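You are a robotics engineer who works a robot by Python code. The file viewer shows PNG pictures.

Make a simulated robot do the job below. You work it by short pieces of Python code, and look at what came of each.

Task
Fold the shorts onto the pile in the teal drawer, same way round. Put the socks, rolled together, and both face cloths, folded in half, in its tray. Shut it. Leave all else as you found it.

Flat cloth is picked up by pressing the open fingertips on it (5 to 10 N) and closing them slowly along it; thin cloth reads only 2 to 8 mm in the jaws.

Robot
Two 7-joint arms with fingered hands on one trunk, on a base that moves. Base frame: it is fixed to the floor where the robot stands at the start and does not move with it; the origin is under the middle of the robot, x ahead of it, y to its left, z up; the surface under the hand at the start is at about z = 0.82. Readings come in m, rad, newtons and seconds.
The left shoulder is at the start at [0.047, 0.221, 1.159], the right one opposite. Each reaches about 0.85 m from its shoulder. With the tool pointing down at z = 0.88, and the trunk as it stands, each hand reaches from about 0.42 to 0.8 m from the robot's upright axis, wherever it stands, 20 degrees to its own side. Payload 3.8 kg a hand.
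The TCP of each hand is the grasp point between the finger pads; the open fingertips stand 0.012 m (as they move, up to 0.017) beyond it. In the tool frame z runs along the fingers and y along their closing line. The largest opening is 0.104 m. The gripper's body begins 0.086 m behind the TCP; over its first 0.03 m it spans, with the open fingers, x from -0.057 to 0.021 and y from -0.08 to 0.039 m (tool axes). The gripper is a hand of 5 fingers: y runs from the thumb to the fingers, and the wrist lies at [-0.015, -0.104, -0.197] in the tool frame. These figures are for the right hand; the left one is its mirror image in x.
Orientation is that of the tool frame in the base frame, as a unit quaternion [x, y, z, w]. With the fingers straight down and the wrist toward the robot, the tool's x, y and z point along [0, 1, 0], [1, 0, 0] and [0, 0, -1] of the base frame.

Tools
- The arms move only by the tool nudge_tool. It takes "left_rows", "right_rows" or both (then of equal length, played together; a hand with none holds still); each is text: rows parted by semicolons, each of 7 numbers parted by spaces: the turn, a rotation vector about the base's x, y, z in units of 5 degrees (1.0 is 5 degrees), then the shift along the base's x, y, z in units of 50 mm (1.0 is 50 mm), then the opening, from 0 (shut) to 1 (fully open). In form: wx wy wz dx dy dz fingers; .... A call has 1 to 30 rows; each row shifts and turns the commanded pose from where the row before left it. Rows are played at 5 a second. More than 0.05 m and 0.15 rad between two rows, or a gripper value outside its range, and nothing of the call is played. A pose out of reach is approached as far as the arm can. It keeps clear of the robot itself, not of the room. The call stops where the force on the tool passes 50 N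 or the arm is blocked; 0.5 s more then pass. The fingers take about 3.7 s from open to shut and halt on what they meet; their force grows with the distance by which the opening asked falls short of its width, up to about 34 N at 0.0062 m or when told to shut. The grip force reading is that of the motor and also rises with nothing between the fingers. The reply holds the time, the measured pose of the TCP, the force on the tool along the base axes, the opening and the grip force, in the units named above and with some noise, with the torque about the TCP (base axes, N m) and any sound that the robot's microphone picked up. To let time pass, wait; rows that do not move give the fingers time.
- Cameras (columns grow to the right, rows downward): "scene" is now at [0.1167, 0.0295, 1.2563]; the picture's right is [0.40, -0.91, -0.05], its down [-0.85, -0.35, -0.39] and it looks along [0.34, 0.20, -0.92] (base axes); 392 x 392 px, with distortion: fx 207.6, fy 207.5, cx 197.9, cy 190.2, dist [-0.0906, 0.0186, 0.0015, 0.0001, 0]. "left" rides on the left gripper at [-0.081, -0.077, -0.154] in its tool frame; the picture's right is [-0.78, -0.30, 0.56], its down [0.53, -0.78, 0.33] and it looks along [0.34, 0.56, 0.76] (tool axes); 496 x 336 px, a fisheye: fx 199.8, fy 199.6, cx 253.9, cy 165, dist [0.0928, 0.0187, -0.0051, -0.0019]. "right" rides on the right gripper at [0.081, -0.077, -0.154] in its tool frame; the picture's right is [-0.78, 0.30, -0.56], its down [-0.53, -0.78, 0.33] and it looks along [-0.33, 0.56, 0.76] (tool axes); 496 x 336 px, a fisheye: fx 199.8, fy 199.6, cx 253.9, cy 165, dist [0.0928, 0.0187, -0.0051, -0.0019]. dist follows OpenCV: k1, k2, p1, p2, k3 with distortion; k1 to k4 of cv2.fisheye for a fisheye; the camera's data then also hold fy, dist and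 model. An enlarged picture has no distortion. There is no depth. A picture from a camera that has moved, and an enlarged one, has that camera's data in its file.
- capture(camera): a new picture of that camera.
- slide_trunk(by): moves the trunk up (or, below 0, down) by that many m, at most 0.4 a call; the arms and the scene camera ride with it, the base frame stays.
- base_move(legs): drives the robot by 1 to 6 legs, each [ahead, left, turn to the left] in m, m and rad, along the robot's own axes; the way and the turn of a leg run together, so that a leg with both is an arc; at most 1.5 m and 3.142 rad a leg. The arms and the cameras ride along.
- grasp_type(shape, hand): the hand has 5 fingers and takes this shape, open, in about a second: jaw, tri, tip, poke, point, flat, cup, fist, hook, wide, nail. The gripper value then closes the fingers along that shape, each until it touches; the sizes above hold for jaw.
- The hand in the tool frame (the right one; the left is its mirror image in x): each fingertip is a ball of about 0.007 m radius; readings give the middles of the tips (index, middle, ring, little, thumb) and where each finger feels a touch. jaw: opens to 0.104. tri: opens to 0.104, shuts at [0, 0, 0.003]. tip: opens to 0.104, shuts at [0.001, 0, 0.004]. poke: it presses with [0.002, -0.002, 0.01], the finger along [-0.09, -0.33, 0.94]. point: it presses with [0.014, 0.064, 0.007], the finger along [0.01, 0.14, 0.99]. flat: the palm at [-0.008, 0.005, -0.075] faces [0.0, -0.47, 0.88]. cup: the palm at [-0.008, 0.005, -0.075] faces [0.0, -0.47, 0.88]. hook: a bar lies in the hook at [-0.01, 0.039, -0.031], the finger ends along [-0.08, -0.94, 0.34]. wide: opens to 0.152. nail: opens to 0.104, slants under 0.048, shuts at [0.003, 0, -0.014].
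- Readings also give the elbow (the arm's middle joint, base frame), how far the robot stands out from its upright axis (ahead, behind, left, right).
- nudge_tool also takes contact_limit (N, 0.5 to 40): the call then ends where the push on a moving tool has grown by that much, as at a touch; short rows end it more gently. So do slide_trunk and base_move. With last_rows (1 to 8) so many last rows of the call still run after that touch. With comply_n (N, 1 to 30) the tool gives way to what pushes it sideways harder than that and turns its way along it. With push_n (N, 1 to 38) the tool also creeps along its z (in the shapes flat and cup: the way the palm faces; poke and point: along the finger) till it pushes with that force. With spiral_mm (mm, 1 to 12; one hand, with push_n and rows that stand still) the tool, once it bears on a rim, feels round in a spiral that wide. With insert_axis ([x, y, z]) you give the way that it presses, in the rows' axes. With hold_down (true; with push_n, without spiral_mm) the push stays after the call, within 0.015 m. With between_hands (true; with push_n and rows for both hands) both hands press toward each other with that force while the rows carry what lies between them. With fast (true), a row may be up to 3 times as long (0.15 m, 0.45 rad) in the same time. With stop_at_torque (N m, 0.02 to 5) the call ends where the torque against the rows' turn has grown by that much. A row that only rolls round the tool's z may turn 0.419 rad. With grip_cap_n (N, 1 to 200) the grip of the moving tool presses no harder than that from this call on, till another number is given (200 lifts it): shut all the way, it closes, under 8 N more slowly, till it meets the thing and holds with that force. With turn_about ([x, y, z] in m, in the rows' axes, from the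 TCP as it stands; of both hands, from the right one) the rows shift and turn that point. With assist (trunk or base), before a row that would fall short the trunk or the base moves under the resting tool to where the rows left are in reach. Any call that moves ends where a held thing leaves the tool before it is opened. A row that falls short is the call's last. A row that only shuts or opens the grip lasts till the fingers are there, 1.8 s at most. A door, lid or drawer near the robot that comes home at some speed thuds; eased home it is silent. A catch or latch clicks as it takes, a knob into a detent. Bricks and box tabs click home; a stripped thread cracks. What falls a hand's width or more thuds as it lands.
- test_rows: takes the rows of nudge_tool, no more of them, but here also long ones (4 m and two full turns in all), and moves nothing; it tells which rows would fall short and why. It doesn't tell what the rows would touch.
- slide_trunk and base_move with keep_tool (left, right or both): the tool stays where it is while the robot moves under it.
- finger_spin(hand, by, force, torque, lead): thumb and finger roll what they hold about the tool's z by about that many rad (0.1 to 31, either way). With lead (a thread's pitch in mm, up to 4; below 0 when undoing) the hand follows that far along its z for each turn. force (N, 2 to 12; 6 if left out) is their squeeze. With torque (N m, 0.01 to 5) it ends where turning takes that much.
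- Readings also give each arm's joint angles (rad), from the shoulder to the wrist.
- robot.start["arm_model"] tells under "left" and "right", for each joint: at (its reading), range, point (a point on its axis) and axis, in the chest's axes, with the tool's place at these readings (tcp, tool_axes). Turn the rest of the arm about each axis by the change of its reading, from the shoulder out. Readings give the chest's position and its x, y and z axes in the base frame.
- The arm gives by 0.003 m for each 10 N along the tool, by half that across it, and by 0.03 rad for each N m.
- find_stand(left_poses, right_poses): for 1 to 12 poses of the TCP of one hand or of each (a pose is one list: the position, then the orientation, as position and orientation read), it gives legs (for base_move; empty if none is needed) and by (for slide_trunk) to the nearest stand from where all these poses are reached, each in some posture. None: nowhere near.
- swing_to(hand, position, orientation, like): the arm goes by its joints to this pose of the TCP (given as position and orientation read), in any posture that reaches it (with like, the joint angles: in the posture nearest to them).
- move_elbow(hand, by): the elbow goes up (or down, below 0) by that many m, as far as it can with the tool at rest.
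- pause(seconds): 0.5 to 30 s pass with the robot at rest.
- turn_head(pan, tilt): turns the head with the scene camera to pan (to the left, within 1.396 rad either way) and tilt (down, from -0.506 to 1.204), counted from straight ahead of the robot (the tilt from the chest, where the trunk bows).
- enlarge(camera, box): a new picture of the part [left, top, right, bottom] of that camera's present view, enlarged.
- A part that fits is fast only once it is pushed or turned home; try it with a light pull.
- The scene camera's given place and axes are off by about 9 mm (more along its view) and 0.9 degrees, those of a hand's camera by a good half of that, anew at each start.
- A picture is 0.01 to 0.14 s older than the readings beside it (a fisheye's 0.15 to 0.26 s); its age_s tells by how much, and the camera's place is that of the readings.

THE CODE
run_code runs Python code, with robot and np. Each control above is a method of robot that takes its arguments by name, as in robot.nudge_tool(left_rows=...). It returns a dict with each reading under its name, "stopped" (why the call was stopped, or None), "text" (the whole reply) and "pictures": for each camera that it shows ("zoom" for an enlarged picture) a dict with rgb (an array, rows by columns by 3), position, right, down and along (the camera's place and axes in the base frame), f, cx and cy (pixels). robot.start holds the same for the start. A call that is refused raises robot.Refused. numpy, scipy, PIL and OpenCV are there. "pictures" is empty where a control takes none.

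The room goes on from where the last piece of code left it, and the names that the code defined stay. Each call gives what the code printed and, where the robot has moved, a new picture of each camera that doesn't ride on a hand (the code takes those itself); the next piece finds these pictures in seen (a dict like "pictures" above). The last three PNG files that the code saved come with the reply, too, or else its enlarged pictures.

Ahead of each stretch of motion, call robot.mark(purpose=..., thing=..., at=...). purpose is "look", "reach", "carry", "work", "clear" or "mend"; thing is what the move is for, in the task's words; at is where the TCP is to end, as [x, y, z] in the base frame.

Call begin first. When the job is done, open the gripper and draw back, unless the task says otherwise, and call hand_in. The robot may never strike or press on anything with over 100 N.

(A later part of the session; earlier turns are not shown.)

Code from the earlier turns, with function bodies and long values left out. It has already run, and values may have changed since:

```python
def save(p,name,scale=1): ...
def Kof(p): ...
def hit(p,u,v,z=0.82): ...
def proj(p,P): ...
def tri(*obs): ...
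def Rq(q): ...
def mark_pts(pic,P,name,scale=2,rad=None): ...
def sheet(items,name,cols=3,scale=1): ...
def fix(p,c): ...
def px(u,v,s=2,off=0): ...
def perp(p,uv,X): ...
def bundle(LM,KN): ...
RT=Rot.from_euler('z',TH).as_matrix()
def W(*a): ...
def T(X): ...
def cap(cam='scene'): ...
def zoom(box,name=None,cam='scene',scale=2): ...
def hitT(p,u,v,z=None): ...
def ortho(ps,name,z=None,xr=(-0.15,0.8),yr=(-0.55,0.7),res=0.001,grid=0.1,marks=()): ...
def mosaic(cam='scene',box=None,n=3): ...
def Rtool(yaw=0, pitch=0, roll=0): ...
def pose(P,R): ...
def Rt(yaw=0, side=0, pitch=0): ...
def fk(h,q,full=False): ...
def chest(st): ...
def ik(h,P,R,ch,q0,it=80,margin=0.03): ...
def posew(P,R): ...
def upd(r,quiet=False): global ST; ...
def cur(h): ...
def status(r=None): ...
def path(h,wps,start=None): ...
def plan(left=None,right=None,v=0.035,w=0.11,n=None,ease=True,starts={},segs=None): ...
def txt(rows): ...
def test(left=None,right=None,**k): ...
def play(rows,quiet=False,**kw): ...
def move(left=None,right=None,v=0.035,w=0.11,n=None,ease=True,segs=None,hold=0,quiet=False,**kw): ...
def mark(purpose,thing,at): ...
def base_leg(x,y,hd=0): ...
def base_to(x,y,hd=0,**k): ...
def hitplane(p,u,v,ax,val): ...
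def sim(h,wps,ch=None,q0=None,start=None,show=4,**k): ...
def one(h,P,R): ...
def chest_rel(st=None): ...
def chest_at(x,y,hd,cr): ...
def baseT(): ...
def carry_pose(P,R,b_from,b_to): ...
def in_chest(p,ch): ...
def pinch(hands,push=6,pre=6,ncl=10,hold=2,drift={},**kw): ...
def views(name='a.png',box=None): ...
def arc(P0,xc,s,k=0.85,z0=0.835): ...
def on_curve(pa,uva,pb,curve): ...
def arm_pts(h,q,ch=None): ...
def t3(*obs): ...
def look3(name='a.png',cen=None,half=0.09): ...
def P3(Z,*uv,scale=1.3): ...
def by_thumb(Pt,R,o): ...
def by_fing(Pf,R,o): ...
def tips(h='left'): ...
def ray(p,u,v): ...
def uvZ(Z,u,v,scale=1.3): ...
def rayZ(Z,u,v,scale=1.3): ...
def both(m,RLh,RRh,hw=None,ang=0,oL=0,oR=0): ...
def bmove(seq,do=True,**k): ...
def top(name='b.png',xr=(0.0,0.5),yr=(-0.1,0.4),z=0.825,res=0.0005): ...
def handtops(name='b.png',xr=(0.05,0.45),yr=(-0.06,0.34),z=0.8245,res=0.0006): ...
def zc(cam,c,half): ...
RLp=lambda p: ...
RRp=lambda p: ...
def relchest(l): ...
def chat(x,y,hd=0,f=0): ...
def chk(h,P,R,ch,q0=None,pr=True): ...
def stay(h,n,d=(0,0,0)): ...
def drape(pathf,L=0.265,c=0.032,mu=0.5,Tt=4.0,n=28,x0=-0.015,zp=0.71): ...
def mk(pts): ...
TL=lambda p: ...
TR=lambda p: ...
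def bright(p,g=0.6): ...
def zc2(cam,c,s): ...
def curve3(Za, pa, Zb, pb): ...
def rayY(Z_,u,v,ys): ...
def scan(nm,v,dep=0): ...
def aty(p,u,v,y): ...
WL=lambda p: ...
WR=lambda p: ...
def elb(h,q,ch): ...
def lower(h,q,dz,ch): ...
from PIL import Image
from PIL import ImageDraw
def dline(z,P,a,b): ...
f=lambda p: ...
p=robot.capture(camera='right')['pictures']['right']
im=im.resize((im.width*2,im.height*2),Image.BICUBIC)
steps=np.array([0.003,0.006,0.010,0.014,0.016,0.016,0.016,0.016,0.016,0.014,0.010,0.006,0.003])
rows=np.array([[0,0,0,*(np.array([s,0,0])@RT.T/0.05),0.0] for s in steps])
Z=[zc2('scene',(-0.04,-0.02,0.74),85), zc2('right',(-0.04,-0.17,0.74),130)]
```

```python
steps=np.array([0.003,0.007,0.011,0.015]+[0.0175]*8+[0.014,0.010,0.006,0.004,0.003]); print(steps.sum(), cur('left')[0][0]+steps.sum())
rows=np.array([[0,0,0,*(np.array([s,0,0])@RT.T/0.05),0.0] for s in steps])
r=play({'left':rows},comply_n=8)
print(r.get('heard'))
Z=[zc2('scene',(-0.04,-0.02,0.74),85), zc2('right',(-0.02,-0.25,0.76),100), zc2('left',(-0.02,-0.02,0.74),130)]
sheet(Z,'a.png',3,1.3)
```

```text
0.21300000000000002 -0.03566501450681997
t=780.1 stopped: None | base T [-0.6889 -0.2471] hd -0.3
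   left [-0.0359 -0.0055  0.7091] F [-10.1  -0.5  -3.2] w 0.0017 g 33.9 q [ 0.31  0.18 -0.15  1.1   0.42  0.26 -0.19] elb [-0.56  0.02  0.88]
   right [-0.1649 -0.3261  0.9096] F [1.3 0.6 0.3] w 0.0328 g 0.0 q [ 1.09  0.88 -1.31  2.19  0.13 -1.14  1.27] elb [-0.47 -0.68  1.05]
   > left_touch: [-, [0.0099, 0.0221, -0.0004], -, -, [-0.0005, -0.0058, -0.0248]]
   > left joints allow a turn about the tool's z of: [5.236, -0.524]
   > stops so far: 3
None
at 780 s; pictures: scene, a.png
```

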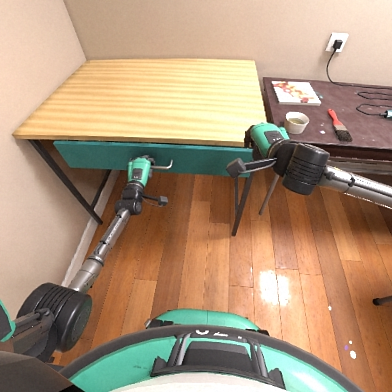

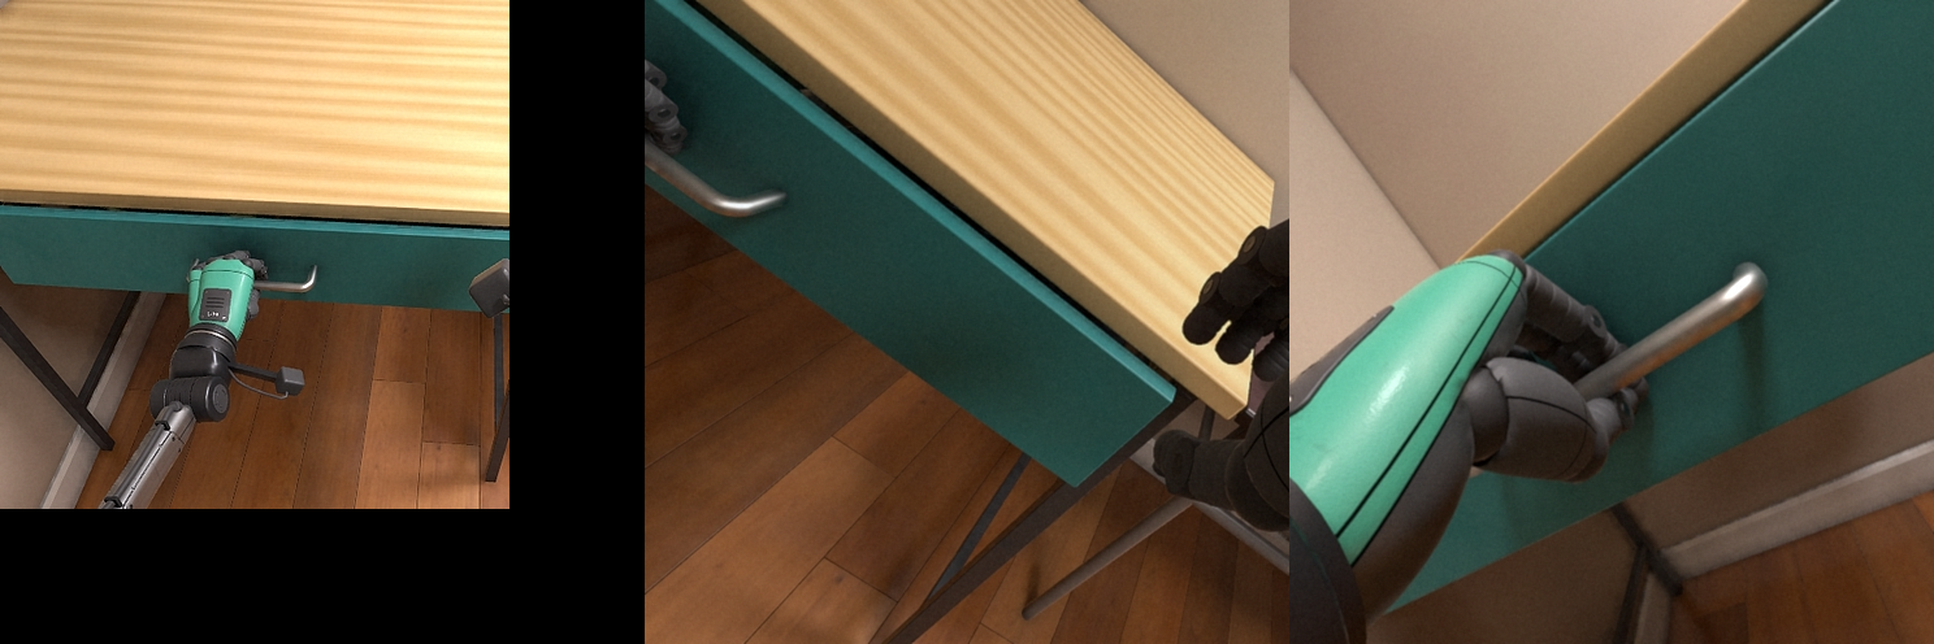

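```python
steps=np.array([0.003]*4+[0.002]*2+[0.0015]*12); print(steps.sum())
rows=np.array([[0,0,0,*(np.array([s,0,0])@RT.T/0.05),0.0] for s in steps])
r=play({'left':rows},contact_limit=9)
print(r.get('heard'))
Z=[zc2('scene',(-0.04,-0.02,0.74),85), zc2('right',(-0.02,-0.25,0.76),100), zc2('left',(-0.02,-0.02,0.74),130)]
sheet(Z,'a.png',3,1.3)
```

```text
0.034
t=784.1 stopped: stopped in row 17 (left hand): the force on the tool changed by as much as was asked; the commanded pose now lies on the row's line, as far along as the tool got | base T [-0.6887 -0.247 ] hd -0.3
   left [-0.0099 -0.0053  0.7076] F [-5.4  0.9 -0.6] w 0.0011 g 33.8 q [ 0.43  0.18 -0.19  0.94  0.41  0.31 -0.16] elb [-0.53  0.02  0.89]
   right [-0.1649 -0.3264  0.9097] F [1.1 0.7 0.1] w 0.0328 g 0.1 q [ 1.09  0.88 -1.31  2.18  0.13 -1.14  1.27] elb [-0.47 -0.68  1.05]
   > left_touch: [-, [0.0104, 0.0216, -0.0011], -, -, [-0.0012, -0.004, -0.0261]]
   > left joints allow a turn about the tool's z of: [5.236, -0.698]
   > stops so far: 3
   > stopped in row 17 (left hand): the force on the tool changed by as much as was asked; the commanded pose now lies on the row's line, as far along as the tool got
None
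at 784 s; pictures: scene, a.png
```

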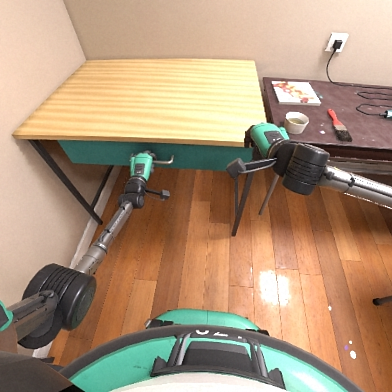

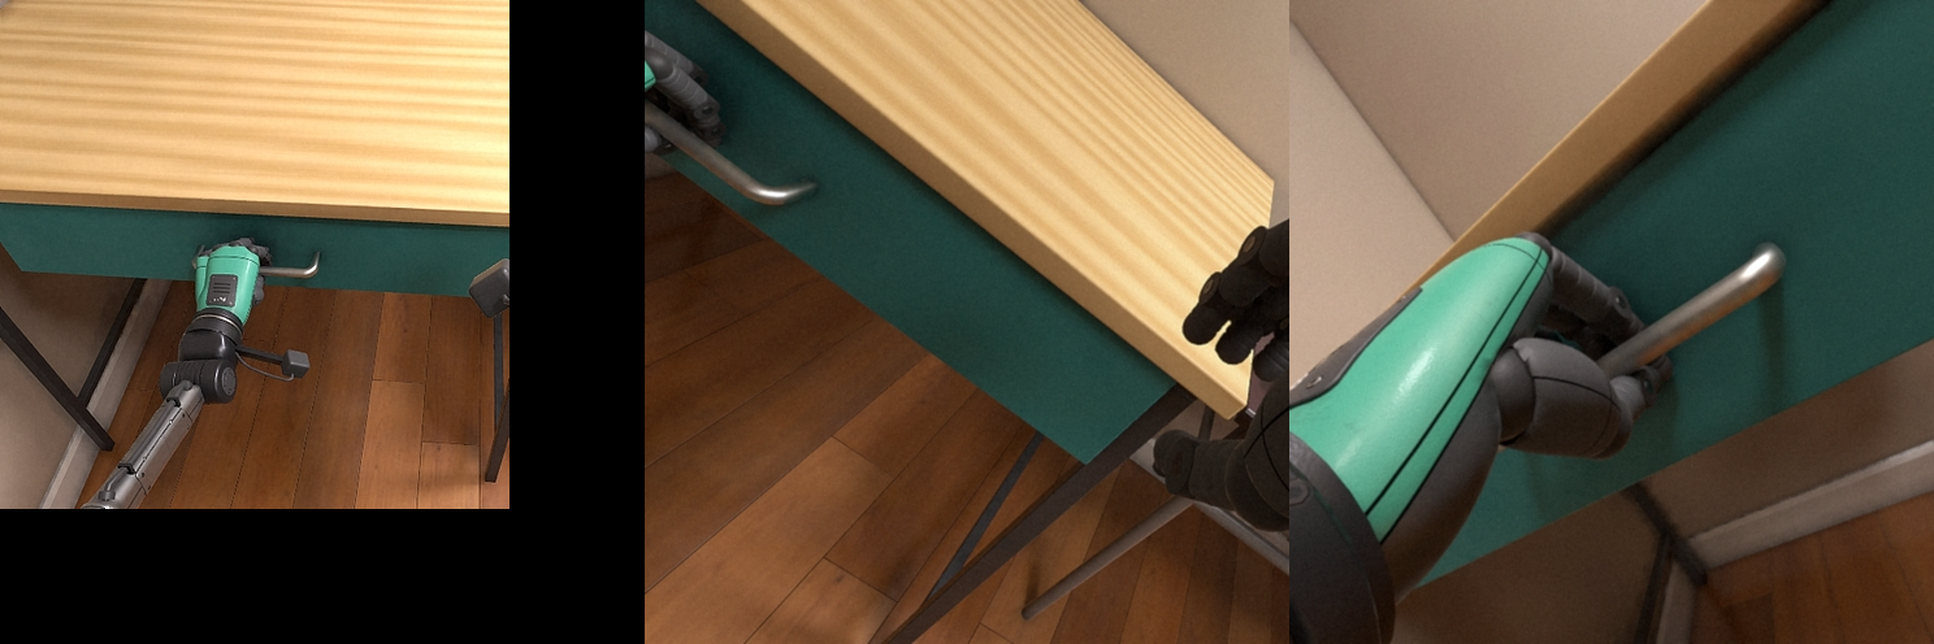

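```python
P0,R0=cur('left'); R5=Rt(0,0,50); az=np.array([np.sin(np.radians(50)),0,-np.cos(np.radians(50))])
PRr,RRr=cur('right')
L=[(P0-0.0015*az,R5,0.11),(P0-0.016*az,R5,0.33),(P0-0.06*az,R5,0.5),((-0.19,0.01,0.82),R5,0.85)]
segs=[2,4,3.5,6]
t=test(left=L,segs=segs)
if 'every row' in t['text']:
    mark('clear','teal drawer',L[-1][0])
    r=move(left=L,segs=segs)
    print(r.get('heard'))
    Z=[zc2('scene',(-0.02,0,0.74),60), zc2('right',(-0.02,-0.2,0.76),110), zc2('left',(-0.02,-0.0,0.74),110)]
    ims=[]
    for z in Z:
        I=Image.fromarray(z['rgb'].astype(np.uint8)); D=ImageDraw.Draw(I)
        for P in [(-0.033,-0.07,0.725),(-0.033,0,0.725),(-0.033,0.07,0.725)]:
            u,v=proj(z,W(np.array(P))); D.ellipse([u-2,v-2,u+2,v+2],fill=(255,0,0))
        ims.append(I)
    sheet(ims,'a.png',3,1.3)
```

```text
17 rows: every row is in reach
left fingertips at the last pose, as now bent (base frame): [[0.148, 0.155, 0.824], [0.142, 0.171, 0.822], [0.14, 0.188, 0.822], [0.131, 0.202, 0.835], [0.141, 0.161, 0.824]]
t=788.8 stopped: None | base T [-0.6889 -0.2471] hd -0.3
   left [-0.1883  0.0095  0.8221] F [ 0.1  0.4 -0.8] w 0.0899 g 0.0 q [-0.31  0.13  0.1   2.04  0.39 -0.1  -0.24] elb [-0.73  0.01  0.89]
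   right [-0.1649 -0.3264  0.9096] F [1.3 0.6 0.2] w 0.0328 g 0.1 q [ 1.09  0.88 -1.31  2.19  0.13 -1.14  1.27] elb [-0.47 -0.68  1.05]
   > left joints allow a turn about the tool's z of: [1.222, -0.175]
   > stops so far: 3
None
at 789 s; pictures: scene, a.png
```

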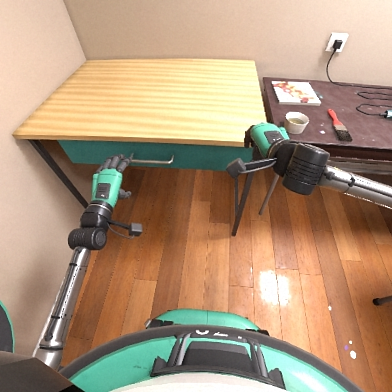

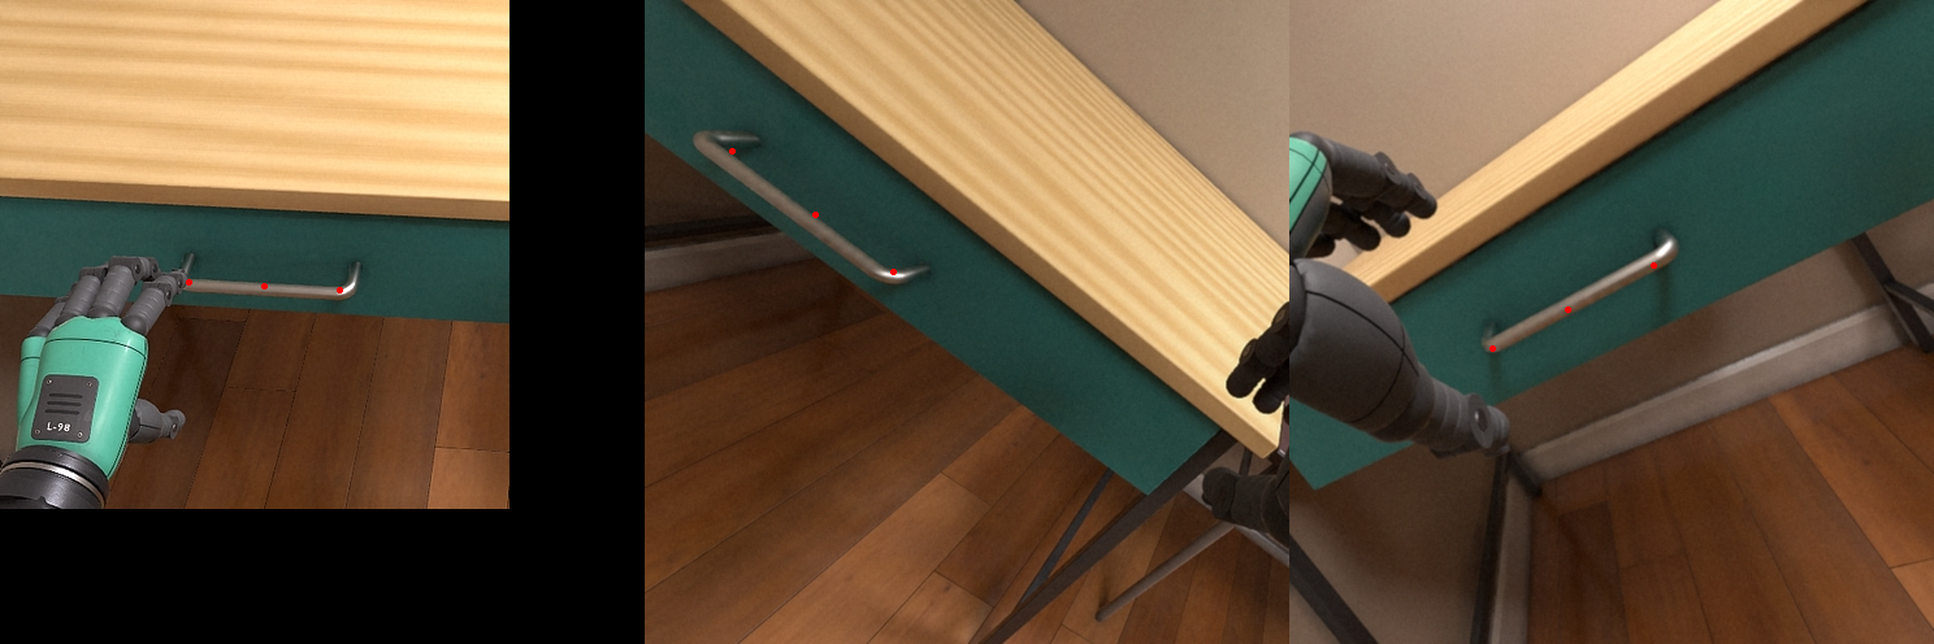

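Request:
hand_in()

```text
Handed in.
```

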